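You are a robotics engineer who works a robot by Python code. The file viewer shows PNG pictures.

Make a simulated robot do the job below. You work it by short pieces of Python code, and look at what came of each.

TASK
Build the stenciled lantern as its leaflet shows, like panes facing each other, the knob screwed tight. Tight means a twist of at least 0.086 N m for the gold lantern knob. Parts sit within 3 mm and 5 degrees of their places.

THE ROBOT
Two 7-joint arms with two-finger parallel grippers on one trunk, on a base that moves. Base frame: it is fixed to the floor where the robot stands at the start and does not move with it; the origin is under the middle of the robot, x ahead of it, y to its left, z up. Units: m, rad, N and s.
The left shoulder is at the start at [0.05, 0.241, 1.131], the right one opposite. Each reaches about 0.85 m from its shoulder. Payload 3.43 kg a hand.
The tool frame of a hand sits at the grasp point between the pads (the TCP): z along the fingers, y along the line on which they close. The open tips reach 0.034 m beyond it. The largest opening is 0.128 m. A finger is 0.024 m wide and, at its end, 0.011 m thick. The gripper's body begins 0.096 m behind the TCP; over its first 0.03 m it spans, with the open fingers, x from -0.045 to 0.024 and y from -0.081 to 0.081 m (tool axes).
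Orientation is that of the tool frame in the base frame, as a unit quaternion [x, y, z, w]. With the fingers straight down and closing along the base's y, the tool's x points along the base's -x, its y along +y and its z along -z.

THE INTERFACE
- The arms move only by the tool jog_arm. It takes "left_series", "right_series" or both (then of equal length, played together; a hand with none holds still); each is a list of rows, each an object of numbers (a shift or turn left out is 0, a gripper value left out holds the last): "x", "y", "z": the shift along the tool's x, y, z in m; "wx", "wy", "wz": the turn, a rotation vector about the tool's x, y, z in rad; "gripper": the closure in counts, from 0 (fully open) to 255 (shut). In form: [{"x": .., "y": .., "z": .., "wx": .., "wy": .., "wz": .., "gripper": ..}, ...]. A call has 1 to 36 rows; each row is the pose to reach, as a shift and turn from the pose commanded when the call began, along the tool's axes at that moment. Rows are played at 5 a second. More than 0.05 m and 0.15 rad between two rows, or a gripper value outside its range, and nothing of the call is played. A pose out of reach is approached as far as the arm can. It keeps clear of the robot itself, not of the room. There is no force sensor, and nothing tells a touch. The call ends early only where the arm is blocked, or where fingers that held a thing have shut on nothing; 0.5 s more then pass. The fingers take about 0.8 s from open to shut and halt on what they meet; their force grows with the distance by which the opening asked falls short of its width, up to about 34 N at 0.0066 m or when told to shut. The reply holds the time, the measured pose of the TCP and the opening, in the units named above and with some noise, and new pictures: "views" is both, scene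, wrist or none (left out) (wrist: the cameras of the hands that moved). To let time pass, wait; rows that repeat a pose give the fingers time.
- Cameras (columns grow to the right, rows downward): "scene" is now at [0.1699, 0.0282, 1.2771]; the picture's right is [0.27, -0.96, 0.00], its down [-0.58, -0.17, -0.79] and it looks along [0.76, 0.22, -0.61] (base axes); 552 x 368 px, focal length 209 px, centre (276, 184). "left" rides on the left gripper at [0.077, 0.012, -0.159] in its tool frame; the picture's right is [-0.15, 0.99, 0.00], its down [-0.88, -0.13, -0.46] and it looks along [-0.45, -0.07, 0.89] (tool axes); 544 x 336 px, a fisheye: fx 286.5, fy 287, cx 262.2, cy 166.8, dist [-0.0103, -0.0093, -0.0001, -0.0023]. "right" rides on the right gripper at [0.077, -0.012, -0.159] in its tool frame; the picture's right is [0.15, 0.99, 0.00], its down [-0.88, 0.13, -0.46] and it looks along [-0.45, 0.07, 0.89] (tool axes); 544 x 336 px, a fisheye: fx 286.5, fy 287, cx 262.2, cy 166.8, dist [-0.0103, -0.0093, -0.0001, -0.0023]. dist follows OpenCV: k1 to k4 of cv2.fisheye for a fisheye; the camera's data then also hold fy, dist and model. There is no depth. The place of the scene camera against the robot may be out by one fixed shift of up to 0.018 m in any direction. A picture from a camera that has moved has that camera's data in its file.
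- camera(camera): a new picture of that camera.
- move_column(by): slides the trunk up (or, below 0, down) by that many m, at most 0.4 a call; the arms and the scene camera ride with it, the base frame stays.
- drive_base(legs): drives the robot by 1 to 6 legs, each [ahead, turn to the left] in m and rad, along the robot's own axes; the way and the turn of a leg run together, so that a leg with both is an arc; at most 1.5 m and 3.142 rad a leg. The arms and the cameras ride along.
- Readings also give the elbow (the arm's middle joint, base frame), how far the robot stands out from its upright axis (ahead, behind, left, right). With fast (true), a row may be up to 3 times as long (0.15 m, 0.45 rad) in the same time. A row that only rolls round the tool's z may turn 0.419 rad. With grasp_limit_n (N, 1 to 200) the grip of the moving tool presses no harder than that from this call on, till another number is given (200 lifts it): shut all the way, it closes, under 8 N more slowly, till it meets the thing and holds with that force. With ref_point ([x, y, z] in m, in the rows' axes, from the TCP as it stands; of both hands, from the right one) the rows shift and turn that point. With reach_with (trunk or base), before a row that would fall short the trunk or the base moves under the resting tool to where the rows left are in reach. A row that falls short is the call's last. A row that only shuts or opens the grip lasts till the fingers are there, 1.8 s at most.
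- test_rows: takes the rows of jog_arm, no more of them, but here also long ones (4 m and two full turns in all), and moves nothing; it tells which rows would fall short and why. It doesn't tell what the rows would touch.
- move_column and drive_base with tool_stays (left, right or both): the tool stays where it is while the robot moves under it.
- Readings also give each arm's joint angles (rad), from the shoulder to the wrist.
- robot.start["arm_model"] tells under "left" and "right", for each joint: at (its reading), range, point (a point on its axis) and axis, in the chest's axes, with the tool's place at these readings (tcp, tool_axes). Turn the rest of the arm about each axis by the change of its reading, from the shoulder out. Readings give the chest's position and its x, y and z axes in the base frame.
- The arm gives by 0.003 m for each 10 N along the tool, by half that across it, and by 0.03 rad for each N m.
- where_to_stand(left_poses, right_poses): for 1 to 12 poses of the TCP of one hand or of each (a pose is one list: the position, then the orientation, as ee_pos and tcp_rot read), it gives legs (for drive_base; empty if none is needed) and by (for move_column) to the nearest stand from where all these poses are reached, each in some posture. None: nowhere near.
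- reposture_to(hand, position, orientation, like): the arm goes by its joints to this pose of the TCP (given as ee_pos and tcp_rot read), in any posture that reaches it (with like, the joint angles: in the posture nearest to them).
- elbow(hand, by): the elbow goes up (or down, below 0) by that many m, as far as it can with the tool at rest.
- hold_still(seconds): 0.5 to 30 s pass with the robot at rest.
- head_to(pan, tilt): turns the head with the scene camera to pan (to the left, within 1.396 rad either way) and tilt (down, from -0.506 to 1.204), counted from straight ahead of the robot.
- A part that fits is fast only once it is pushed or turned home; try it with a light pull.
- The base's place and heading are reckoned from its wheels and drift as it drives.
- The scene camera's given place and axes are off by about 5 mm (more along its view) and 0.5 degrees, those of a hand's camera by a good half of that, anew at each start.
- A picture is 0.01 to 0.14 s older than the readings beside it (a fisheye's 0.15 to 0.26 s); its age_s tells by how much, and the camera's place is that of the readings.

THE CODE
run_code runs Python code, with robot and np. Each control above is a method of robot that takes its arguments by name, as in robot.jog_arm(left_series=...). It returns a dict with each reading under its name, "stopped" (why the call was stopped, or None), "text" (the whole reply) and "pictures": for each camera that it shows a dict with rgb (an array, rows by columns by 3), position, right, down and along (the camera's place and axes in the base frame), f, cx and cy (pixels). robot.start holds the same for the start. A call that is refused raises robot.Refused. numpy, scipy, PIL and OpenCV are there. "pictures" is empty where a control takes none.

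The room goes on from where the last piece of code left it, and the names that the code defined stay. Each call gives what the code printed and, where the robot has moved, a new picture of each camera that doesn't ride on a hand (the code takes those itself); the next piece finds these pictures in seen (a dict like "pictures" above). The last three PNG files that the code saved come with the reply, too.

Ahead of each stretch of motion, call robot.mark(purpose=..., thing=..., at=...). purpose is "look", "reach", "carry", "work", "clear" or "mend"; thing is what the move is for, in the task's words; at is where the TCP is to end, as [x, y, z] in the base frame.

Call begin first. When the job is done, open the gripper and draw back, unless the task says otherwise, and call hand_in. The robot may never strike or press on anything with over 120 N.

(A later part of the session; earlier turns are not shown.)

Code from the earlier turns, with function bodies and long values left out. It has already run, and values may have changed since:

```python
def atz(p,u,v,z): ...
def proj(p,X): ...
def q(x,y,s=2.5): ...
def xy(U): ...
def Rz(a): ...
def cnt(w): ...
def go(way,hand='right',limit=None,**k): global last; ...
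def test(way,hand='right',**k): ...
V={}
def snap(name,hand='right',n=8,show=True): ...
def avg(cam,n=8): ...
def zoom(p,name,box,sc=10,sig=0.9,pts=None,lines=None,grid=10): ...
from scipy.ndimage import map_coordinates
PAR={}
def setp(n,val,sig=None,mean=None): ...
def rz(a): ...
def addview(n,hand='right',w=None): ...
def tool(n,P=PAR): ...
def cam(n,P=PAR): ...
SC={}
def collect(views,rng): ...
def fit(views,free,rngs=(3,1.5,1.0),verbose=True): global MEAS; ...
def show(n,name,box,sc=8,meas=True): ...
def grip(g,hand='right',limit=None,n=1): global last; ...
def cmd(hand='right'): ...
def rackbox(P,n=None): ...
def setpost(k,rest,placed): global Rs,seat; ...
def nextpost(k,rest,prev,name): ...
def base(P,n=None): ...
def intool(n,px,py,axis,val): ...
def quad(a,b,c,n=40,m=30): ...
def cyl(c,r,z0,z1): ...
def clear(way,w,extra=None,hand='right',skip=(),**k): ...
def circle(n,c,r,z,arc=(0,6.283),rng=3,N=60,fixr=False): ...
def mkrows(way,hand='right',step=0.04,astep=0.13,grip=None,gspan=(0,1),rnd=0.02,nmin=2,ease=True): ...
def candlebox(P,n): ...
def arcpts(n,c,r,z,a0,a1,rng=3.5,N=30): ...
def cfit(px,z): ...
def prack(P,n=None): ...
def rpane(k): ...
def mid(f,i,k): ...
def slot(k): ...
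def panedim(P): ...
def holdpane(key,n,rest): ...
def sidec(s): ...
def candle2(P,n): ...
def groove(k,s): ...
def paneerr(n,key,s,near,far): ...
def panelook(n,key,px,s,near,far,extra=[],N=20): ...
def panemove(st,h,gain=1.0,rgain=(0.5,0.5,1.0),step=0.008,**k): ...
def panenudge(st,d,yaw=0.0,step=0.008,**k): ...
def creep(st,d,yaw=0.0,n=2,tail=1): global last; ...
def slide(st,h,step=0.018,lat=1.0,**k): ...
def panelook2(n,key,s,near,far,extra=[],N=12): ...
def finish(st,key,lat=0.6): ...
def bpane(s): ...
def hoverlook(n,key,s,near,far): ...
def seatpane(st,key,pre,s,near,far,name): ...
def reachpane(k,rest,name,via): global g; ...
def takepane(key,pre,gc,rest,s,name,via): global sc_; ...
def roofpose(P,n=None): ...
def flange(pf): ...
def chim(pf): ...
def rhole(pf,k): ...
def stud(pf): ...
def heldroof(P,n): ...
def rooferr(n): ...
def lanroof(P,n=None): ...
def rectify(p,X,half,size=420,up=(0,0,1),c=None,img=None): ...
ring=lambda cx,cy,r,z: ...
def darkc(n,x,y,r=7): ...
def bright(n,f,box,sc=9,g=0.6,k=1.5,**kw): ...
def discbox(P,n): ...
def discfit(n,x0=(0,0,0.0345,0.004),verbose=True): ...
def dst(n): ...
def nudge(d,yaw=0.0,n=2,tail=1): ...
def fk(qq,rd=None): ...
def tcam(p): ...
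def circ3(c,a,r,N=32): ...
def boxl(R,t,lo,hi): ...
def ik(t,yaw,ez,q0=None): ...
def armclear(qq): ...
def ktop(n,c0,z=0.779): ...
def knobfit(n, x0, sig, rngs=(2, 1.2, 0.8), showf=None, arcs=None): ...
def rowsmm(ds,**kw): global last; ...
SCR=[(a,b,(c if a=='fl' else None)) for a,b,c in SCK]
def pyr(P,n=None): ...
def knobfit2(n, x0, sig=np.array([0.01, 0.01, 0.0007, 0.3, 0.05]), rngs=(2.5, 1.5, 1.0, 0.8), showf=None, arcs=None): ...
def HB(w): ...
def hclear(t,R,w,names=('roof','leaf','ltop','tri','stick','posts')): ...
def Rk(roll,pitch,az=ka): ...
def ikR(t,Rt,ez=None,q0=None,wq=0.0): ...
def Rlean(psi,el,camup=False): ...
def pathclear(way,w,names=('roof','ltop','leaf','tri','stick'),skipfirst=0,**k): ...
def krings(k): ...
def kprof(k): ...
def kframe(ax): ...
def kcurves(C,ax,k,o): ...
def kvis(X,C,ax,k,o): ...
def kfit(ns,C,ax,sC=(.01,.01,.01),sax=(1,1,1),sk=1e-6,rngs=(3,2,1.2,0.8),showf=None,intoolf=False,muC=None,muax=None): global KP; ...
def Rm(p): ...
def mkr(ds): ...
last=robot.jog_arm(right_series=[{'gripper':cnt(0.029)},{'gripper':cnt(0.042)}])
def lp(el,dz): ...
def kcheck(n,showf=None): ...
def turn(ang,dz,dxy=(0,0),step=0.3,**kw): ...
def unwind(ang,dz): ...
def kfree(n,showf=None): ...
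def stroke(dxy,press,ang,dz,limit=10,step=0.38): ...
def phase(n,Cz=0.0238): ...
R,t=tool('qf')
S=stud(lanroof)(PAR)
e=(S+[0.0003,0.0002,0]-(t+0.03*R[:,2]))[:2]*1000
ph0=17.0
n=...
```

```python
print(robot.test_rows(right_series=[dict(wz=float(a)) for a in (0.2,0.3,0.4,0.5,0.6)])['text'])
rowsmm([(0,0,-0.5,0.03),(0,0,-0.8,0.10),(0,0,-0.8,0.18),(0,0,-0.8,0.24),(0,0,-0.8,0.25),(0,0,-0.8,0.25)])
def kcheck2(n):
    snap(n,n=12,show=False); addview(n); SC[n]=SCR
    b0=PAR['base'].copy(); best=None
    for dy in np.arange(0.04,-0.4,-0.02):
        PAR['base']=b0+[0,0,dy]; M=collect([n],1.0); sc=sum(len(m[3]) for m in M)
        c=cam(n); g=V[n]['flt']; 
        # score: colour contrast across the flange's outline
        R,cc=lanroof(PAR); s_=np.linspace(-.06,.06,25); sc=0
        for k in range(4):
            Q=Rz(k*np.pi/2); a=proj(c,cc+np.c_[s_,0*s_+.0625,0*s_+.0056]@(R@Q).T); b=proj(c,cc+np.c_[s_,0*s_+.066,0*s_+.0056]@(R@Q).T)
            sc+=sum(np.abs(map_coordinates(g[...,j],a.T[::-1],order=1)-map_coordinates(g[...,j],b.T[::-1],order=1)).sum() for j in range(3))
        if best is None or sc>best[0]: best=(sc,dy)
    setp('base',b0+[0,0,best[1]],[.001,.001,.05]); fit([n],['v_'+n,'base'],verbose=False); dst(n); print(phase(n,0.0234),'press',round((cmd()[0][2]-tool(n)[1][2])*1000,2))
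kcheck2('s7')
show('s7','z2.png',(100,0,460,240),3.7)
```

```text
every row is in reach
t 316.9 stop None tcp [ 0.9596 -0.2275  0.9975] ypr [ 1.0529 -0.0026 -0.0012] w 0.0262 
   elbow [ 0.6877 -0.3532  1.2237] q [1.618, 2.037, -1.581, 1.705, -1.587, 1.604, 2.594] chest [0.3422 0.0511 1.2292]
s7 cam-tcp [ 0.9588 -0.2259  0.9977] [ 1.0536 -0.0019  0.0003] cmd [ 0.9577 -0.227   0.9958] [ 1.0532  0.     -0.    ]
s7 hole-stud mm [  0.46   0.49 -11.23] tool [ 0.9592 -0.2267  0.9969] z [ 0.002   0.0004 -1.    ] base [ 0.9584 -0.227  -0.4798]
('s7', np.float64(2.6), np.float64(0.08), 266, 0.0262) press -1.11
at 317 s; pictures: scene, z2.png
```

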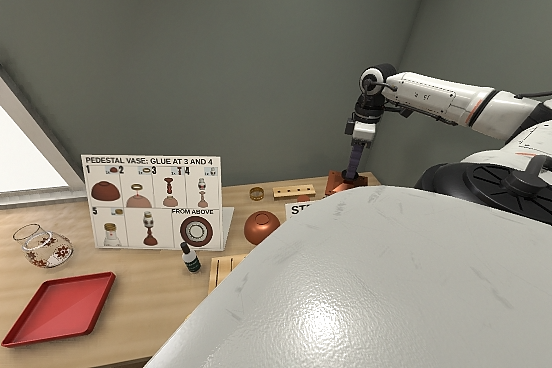

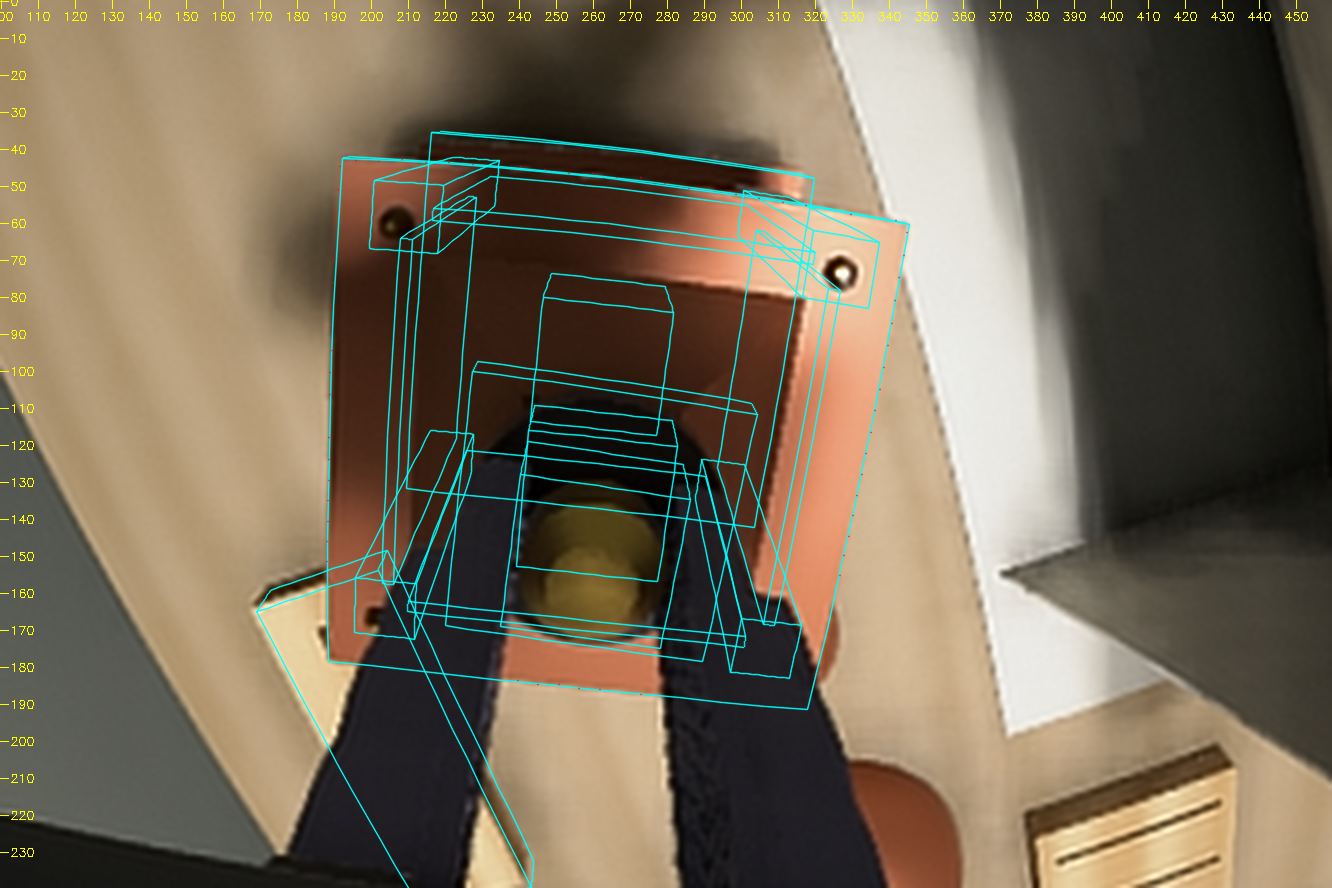

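```python
rowsmm([(0,0,0,0,255),(0,0,-0.4,0.03,255),(0,0,-0.6,0.10,255),(0,0,-0.6,0.18,255),(0,0,-0.6,0.26,255),(0,0,-0.6,0.30,255),(0,0,-0.6,0.30,255)],grasp_limit_n=15)
kcheck2('s8')
show('s8','z2.png',(100,0,460,240),3.7)
```

```text
t 319.0 stop None tcp [ 0.9576 -0.2266  0.9974] ypr [ 0.754  -0.002   0.0004] w 0.0255 
   elbow [ 0.6862 -0.3532  1.2212] q [1.627, 2.04, -1.587, 1.709, -1.592, 1.607, 2.892] chest [0.3425 0.051  1.2294]
s8 cam-tcp [ 0.9568 -0.2284  0.9976] [ 0.7538  0.0002 -0.0021] cmd [ 0.9577 -0.227   0.9952] [ 0.7532  0.     -0.    ]
s8 hole-stud mm [ -0.19   0.07 -11.8 ] tool [ 0.9576 -0.2274  0.9963] z [ 0.0001 -0.0018 -1.    ] base [ 0.9574 -0.2274 -0.4759]
('s8', np.float64(17.8), np.float64(0.09), 270, 0.0255) press -1.14
at 319 s; pictures: scene, z2.png
```

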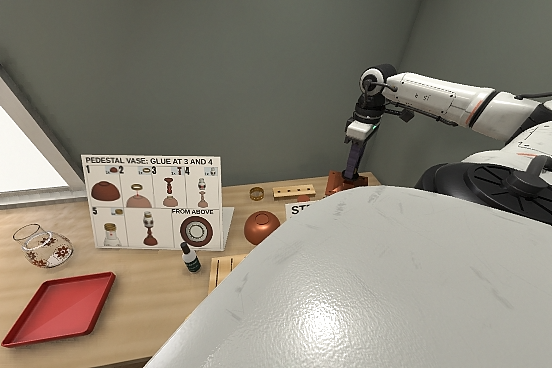

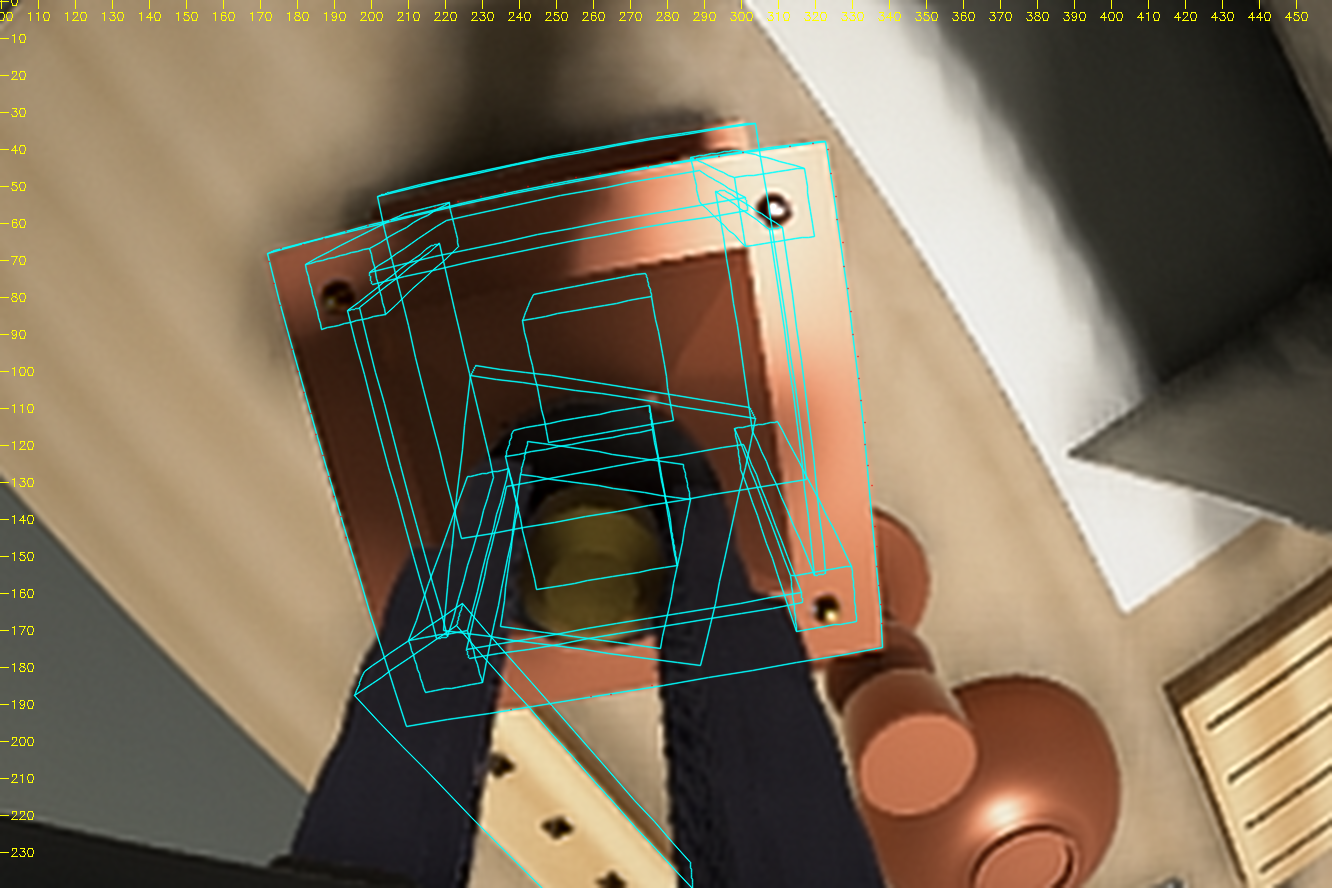

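```python
setp('b2',[0.9582,-0.2266,-0.44],[.003,.003,.05])
def base2(P,n=None):
    b=P['b2'];d=P['bdim']; return rz(b[2]),np.array([b[0],b[1],d[0]]),np.array([-d[1],-d[1],-P['bth'][0]]),np.array([d[1],d[1],0])
SCB=[(a,base2,'sil') if a=='base' else (a,b,c) for a,b,c in SCR]
def twist(n):
    SC[n]=SCB; fit([n],['v_'+n,'base','b2'],(2,1.2,1.0),verbose=False); R,cc=lanroof(PAR)
    print(n,'base',PAR['b2'],'roof',cc[:2],PAR['base'][2]+PAR['lr'][5],'twist',round(PAR['base'][2]+PAR['lr'][5]-PAR['b2'][2],4),[(m[1],len(m[3])) for m in MEAS])
twist('s8')
rowsmm([(0,0,0.5,-0.015),(0,0,1.0,-0.03),(0,0,1.1,-0.035),(0,0,1.1,-0.035)])
kcheck2('s9'); twist('s9')
show('s9','z2.png',(150,10,370,220),5)
```

```text
s8 base [ 0.9596 -0.2276 -0.4516] roof [ 0.958  -0.2273] -0.4739113098533585 twist -0.0223 [(0, 22), (0, 2), (11, 24), (11, 9), (11, 24), (11, 14)]
t 319.9 stop None tcp [ 0.9582 -0.2266  0.9972] ypr [ 0.7818  0.     -0.    ] w 0.0254 
   elbow [ 0.6888 -0.3537  1.225 ] q [1.625, 2.039, -1.585, 1.705, -1.59, 1.606, 2.862] chest [0.3424 0.0511 1.2294]
s9 cam-tcp [ 0.959  -0.2274  0.9976] [0.7817 0.0006 0.    ] cmd [ 0.9577 -0.227   0.9963] [ 0.7882  0.     -0.    ]
s9 hole-stud mm [ -0.07  -0.01 -11.85] tool [ 0.9583 -0.2271  0.9962] z [-0.0006  0.0002 -1.    ] base [ 0.9581 -0.227  -0.4479]
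('s9', np.float64(17.6), np.float64(0.07), 270, 0.0254) press 0.01
s9 base [ 0.9597 -0.2273 -0.4516] roof [ 0.9586 -0.2269] -0.4453522626501288 twist 0.0062 [(0, 22), (0, 2), (0, 2), (11, 24), (11, 10), (11, 24), (11, 14)]
at 320 s; pictures: scene, z2.png
```

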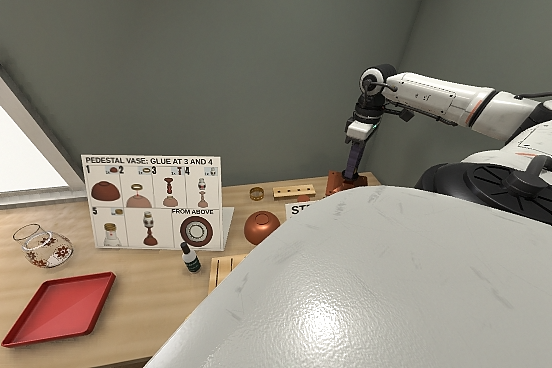

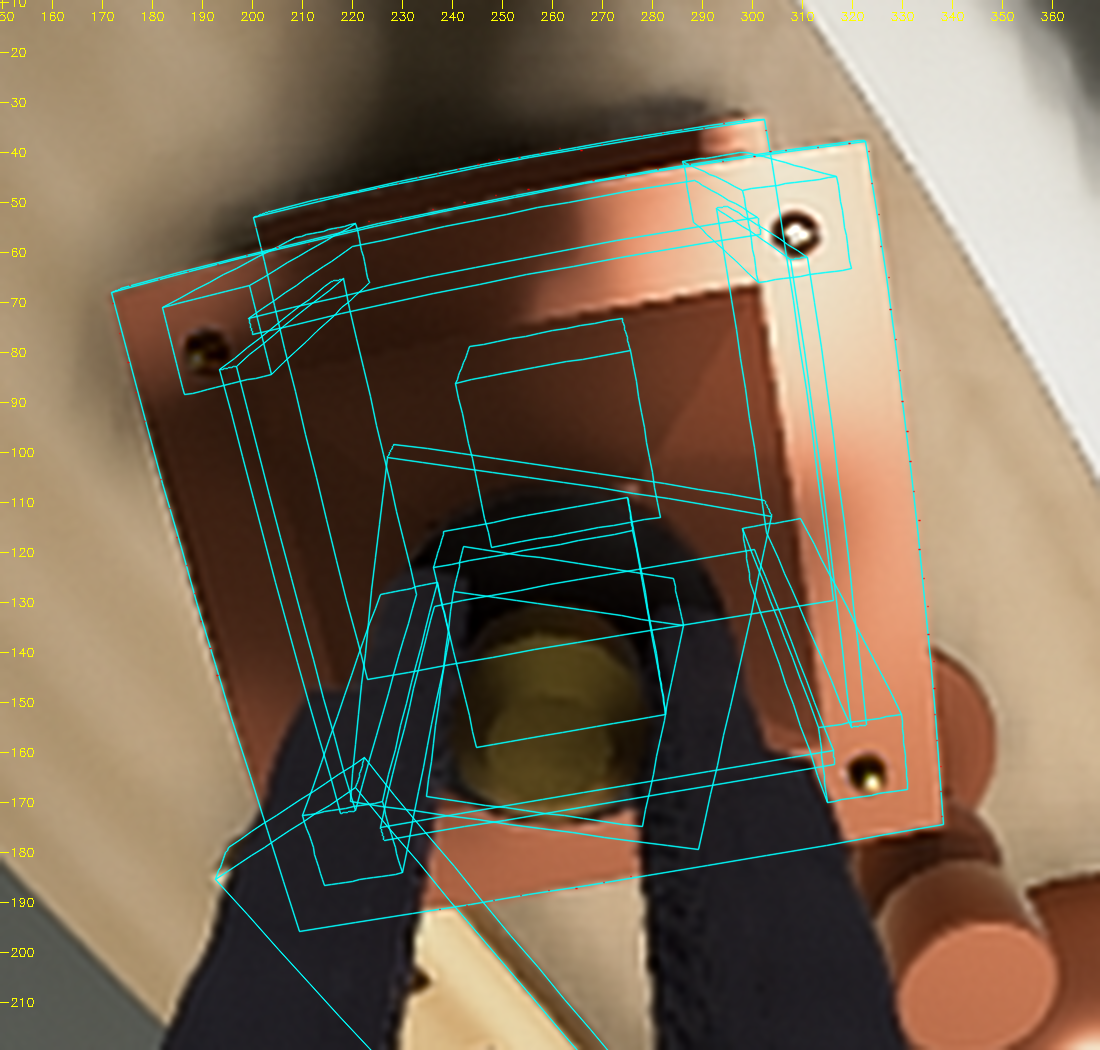

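```python
c0=cmd()[0]; y0=0.7882
way=[(c0+[0,0,0.04],y0+0.05,0.02),((0.945,-0.225,1.09),y0+0.4),((0.90,-0.21,1.13),y0+0.85)]
robot.mark(purpose='clear',thing='gold lantern knob',at=list(map(float,xy(way[-1][0]))))
r=test(way)
if 'every row' in r['text']:
    grip(cnt(0.045),limit=200)
    go(way,grip=0,gspan=(0.0,0.6))
    snap('t1',n=16); addview('t1')
    zoom(avg('scene',8),'z3.png',(300,140,400,205),12,sig=0.5)
```

```text
11 every row is in reach
t 320.7 stop None tcp [ 0.9589 -0.2287  0.9975] ypr [ 0.7845  0.     -0.    ] w 0.0451 
   elbow [ 0.6892 -0.3562  1.222 ] q [1.623, 2.037, -1.585, 1.703, -1.59, 1.606, 2.859] chest [0.3425 0.0509 1.2294]
t 323.3 stop None tcp [ 0.9004 -0.2124  1.1295] ypr [ 1.634  -0.0037 -0.0048] w 0.128 
   elbow [ 0.6442 -0.3626  1.3002] q [1.208, 2.194, -0.99, 1.871, -1.29, 1.772, 2.112] chest [0.3427 0.051  1.2296]
t1 cam-tcp [ 0.9007 -0.2122  1.1285] [ 1.6347 -0.004  -0.0054] cmd [ 0.9  -0.21  1.13] [ 1.6382  0.     -0.    ]
at 323 s; pictures: scene, t1.png, z3.png
```

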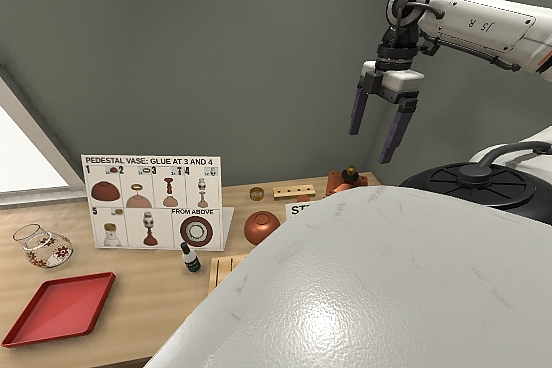

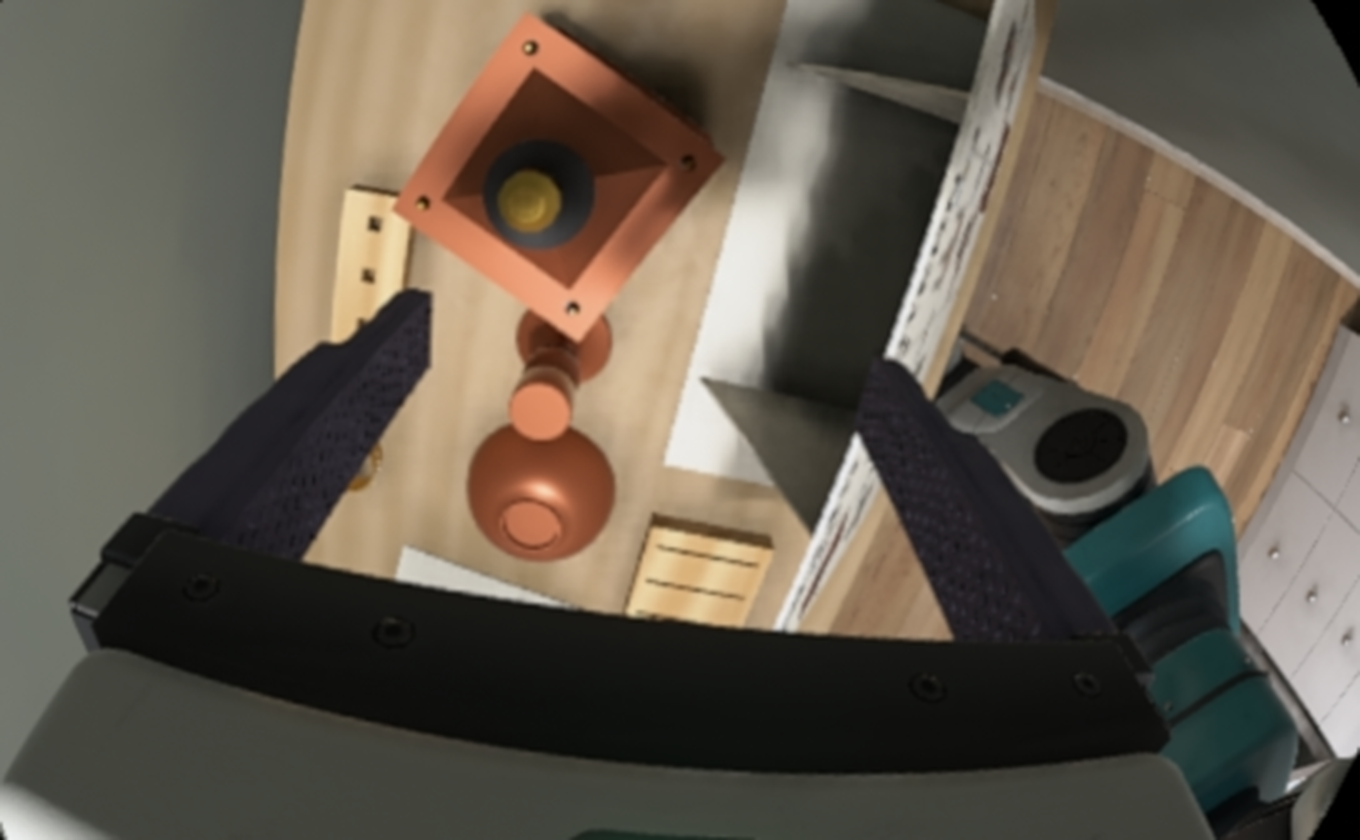

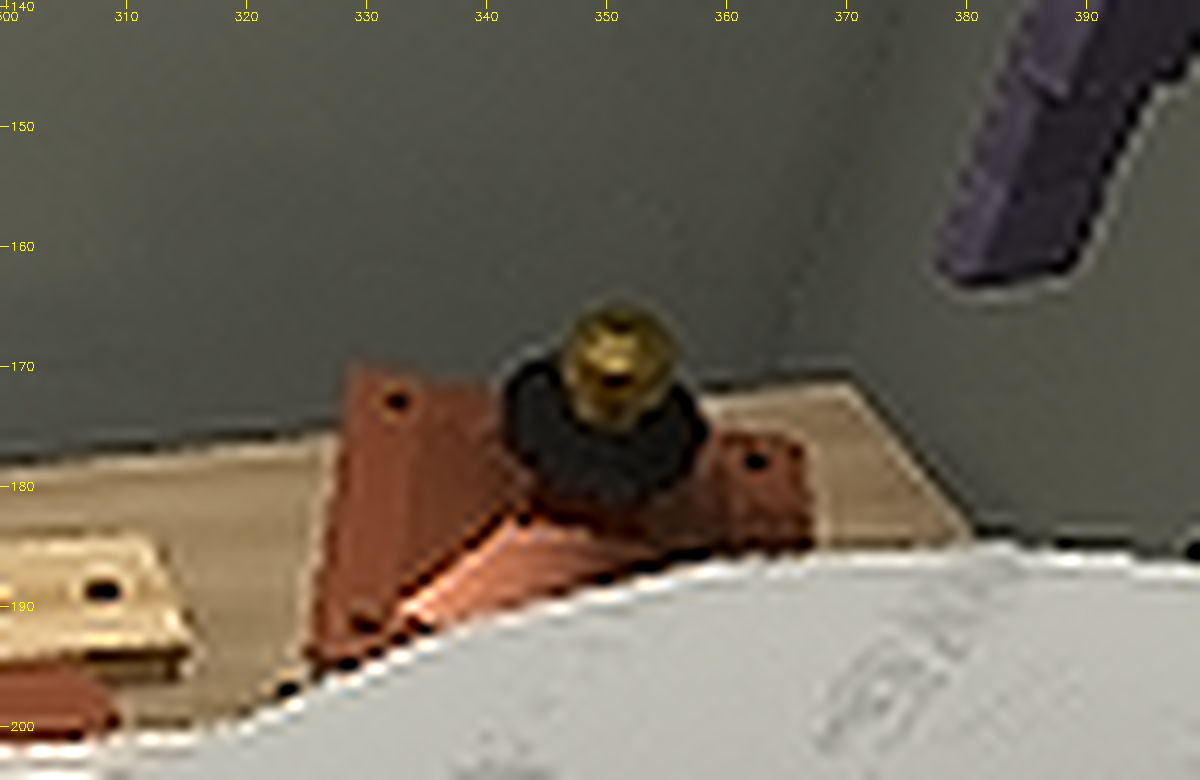

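```python
SC['t1']=[s for s in SCR if s[0]!='knob']; fit(['t1'],['v_t1','base'])
S=stud(lanroof)(PAR); c=cam('t1')
C,ax=kfit('t1',np.r_[S[:2],0.9745],[0,0,-1],sC=(.002,.002,.001),sax=(.1,.1,.1))
print('knob-stud',(C-S)*1000,'disc',circle('t1',S,0.026,0.9595))
print('stem',atz(c,*q(541,409),0.885),'leaf foot',atz(c,*q(665,465),0.762))
show('t1','z1.png',(150,0,300,145),7)
```

```text
edges 4 pts 95 med|r| 0.123
  v_t1 [-0.0002  0.0001 -0.0007  0.0001  0.0006  0.    ] +- [0.0005 0.0005 0.0004 0.0014 0.0014 0.0015]
  base [ 0.9579 -0.2277 -0.4472] +- [0.0006 0.0006 0.0033]
t1 C [ 0.9591 -0.2271  0.9754] +- [0.2 0.3 0.9] ax [ 0.037  0.008 -0.999] +- [0.015 0.019 0.01 ] | tool C [ 17.79 -57.2  153.14] ax [-0.011 -0.035  0.999] foot [ 17.62 -57.72 168.33] n 92 res 0.38
knob-stud [0.7318 0.7513 7.1839] disc (array([ 0.9583, -0.2269]), np.float64(0.0259), 57, 0.00016)
stem [ 0.9452 -0.0813  0.885 ] leaf foot [0.8438 0.0115 0.762 ]
at 323 s; pictures: z1.png
```

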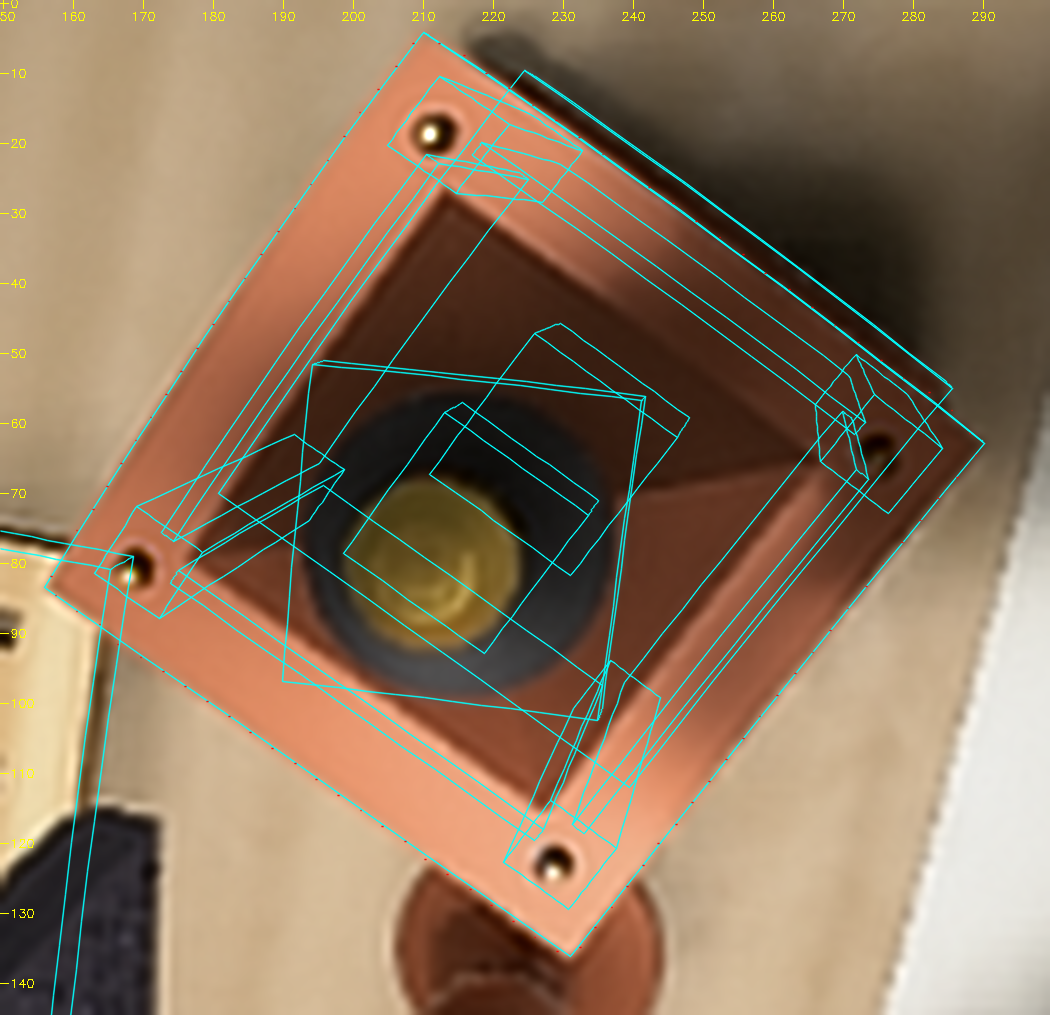

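Request:
hand_in()

```text
Handed in.
```

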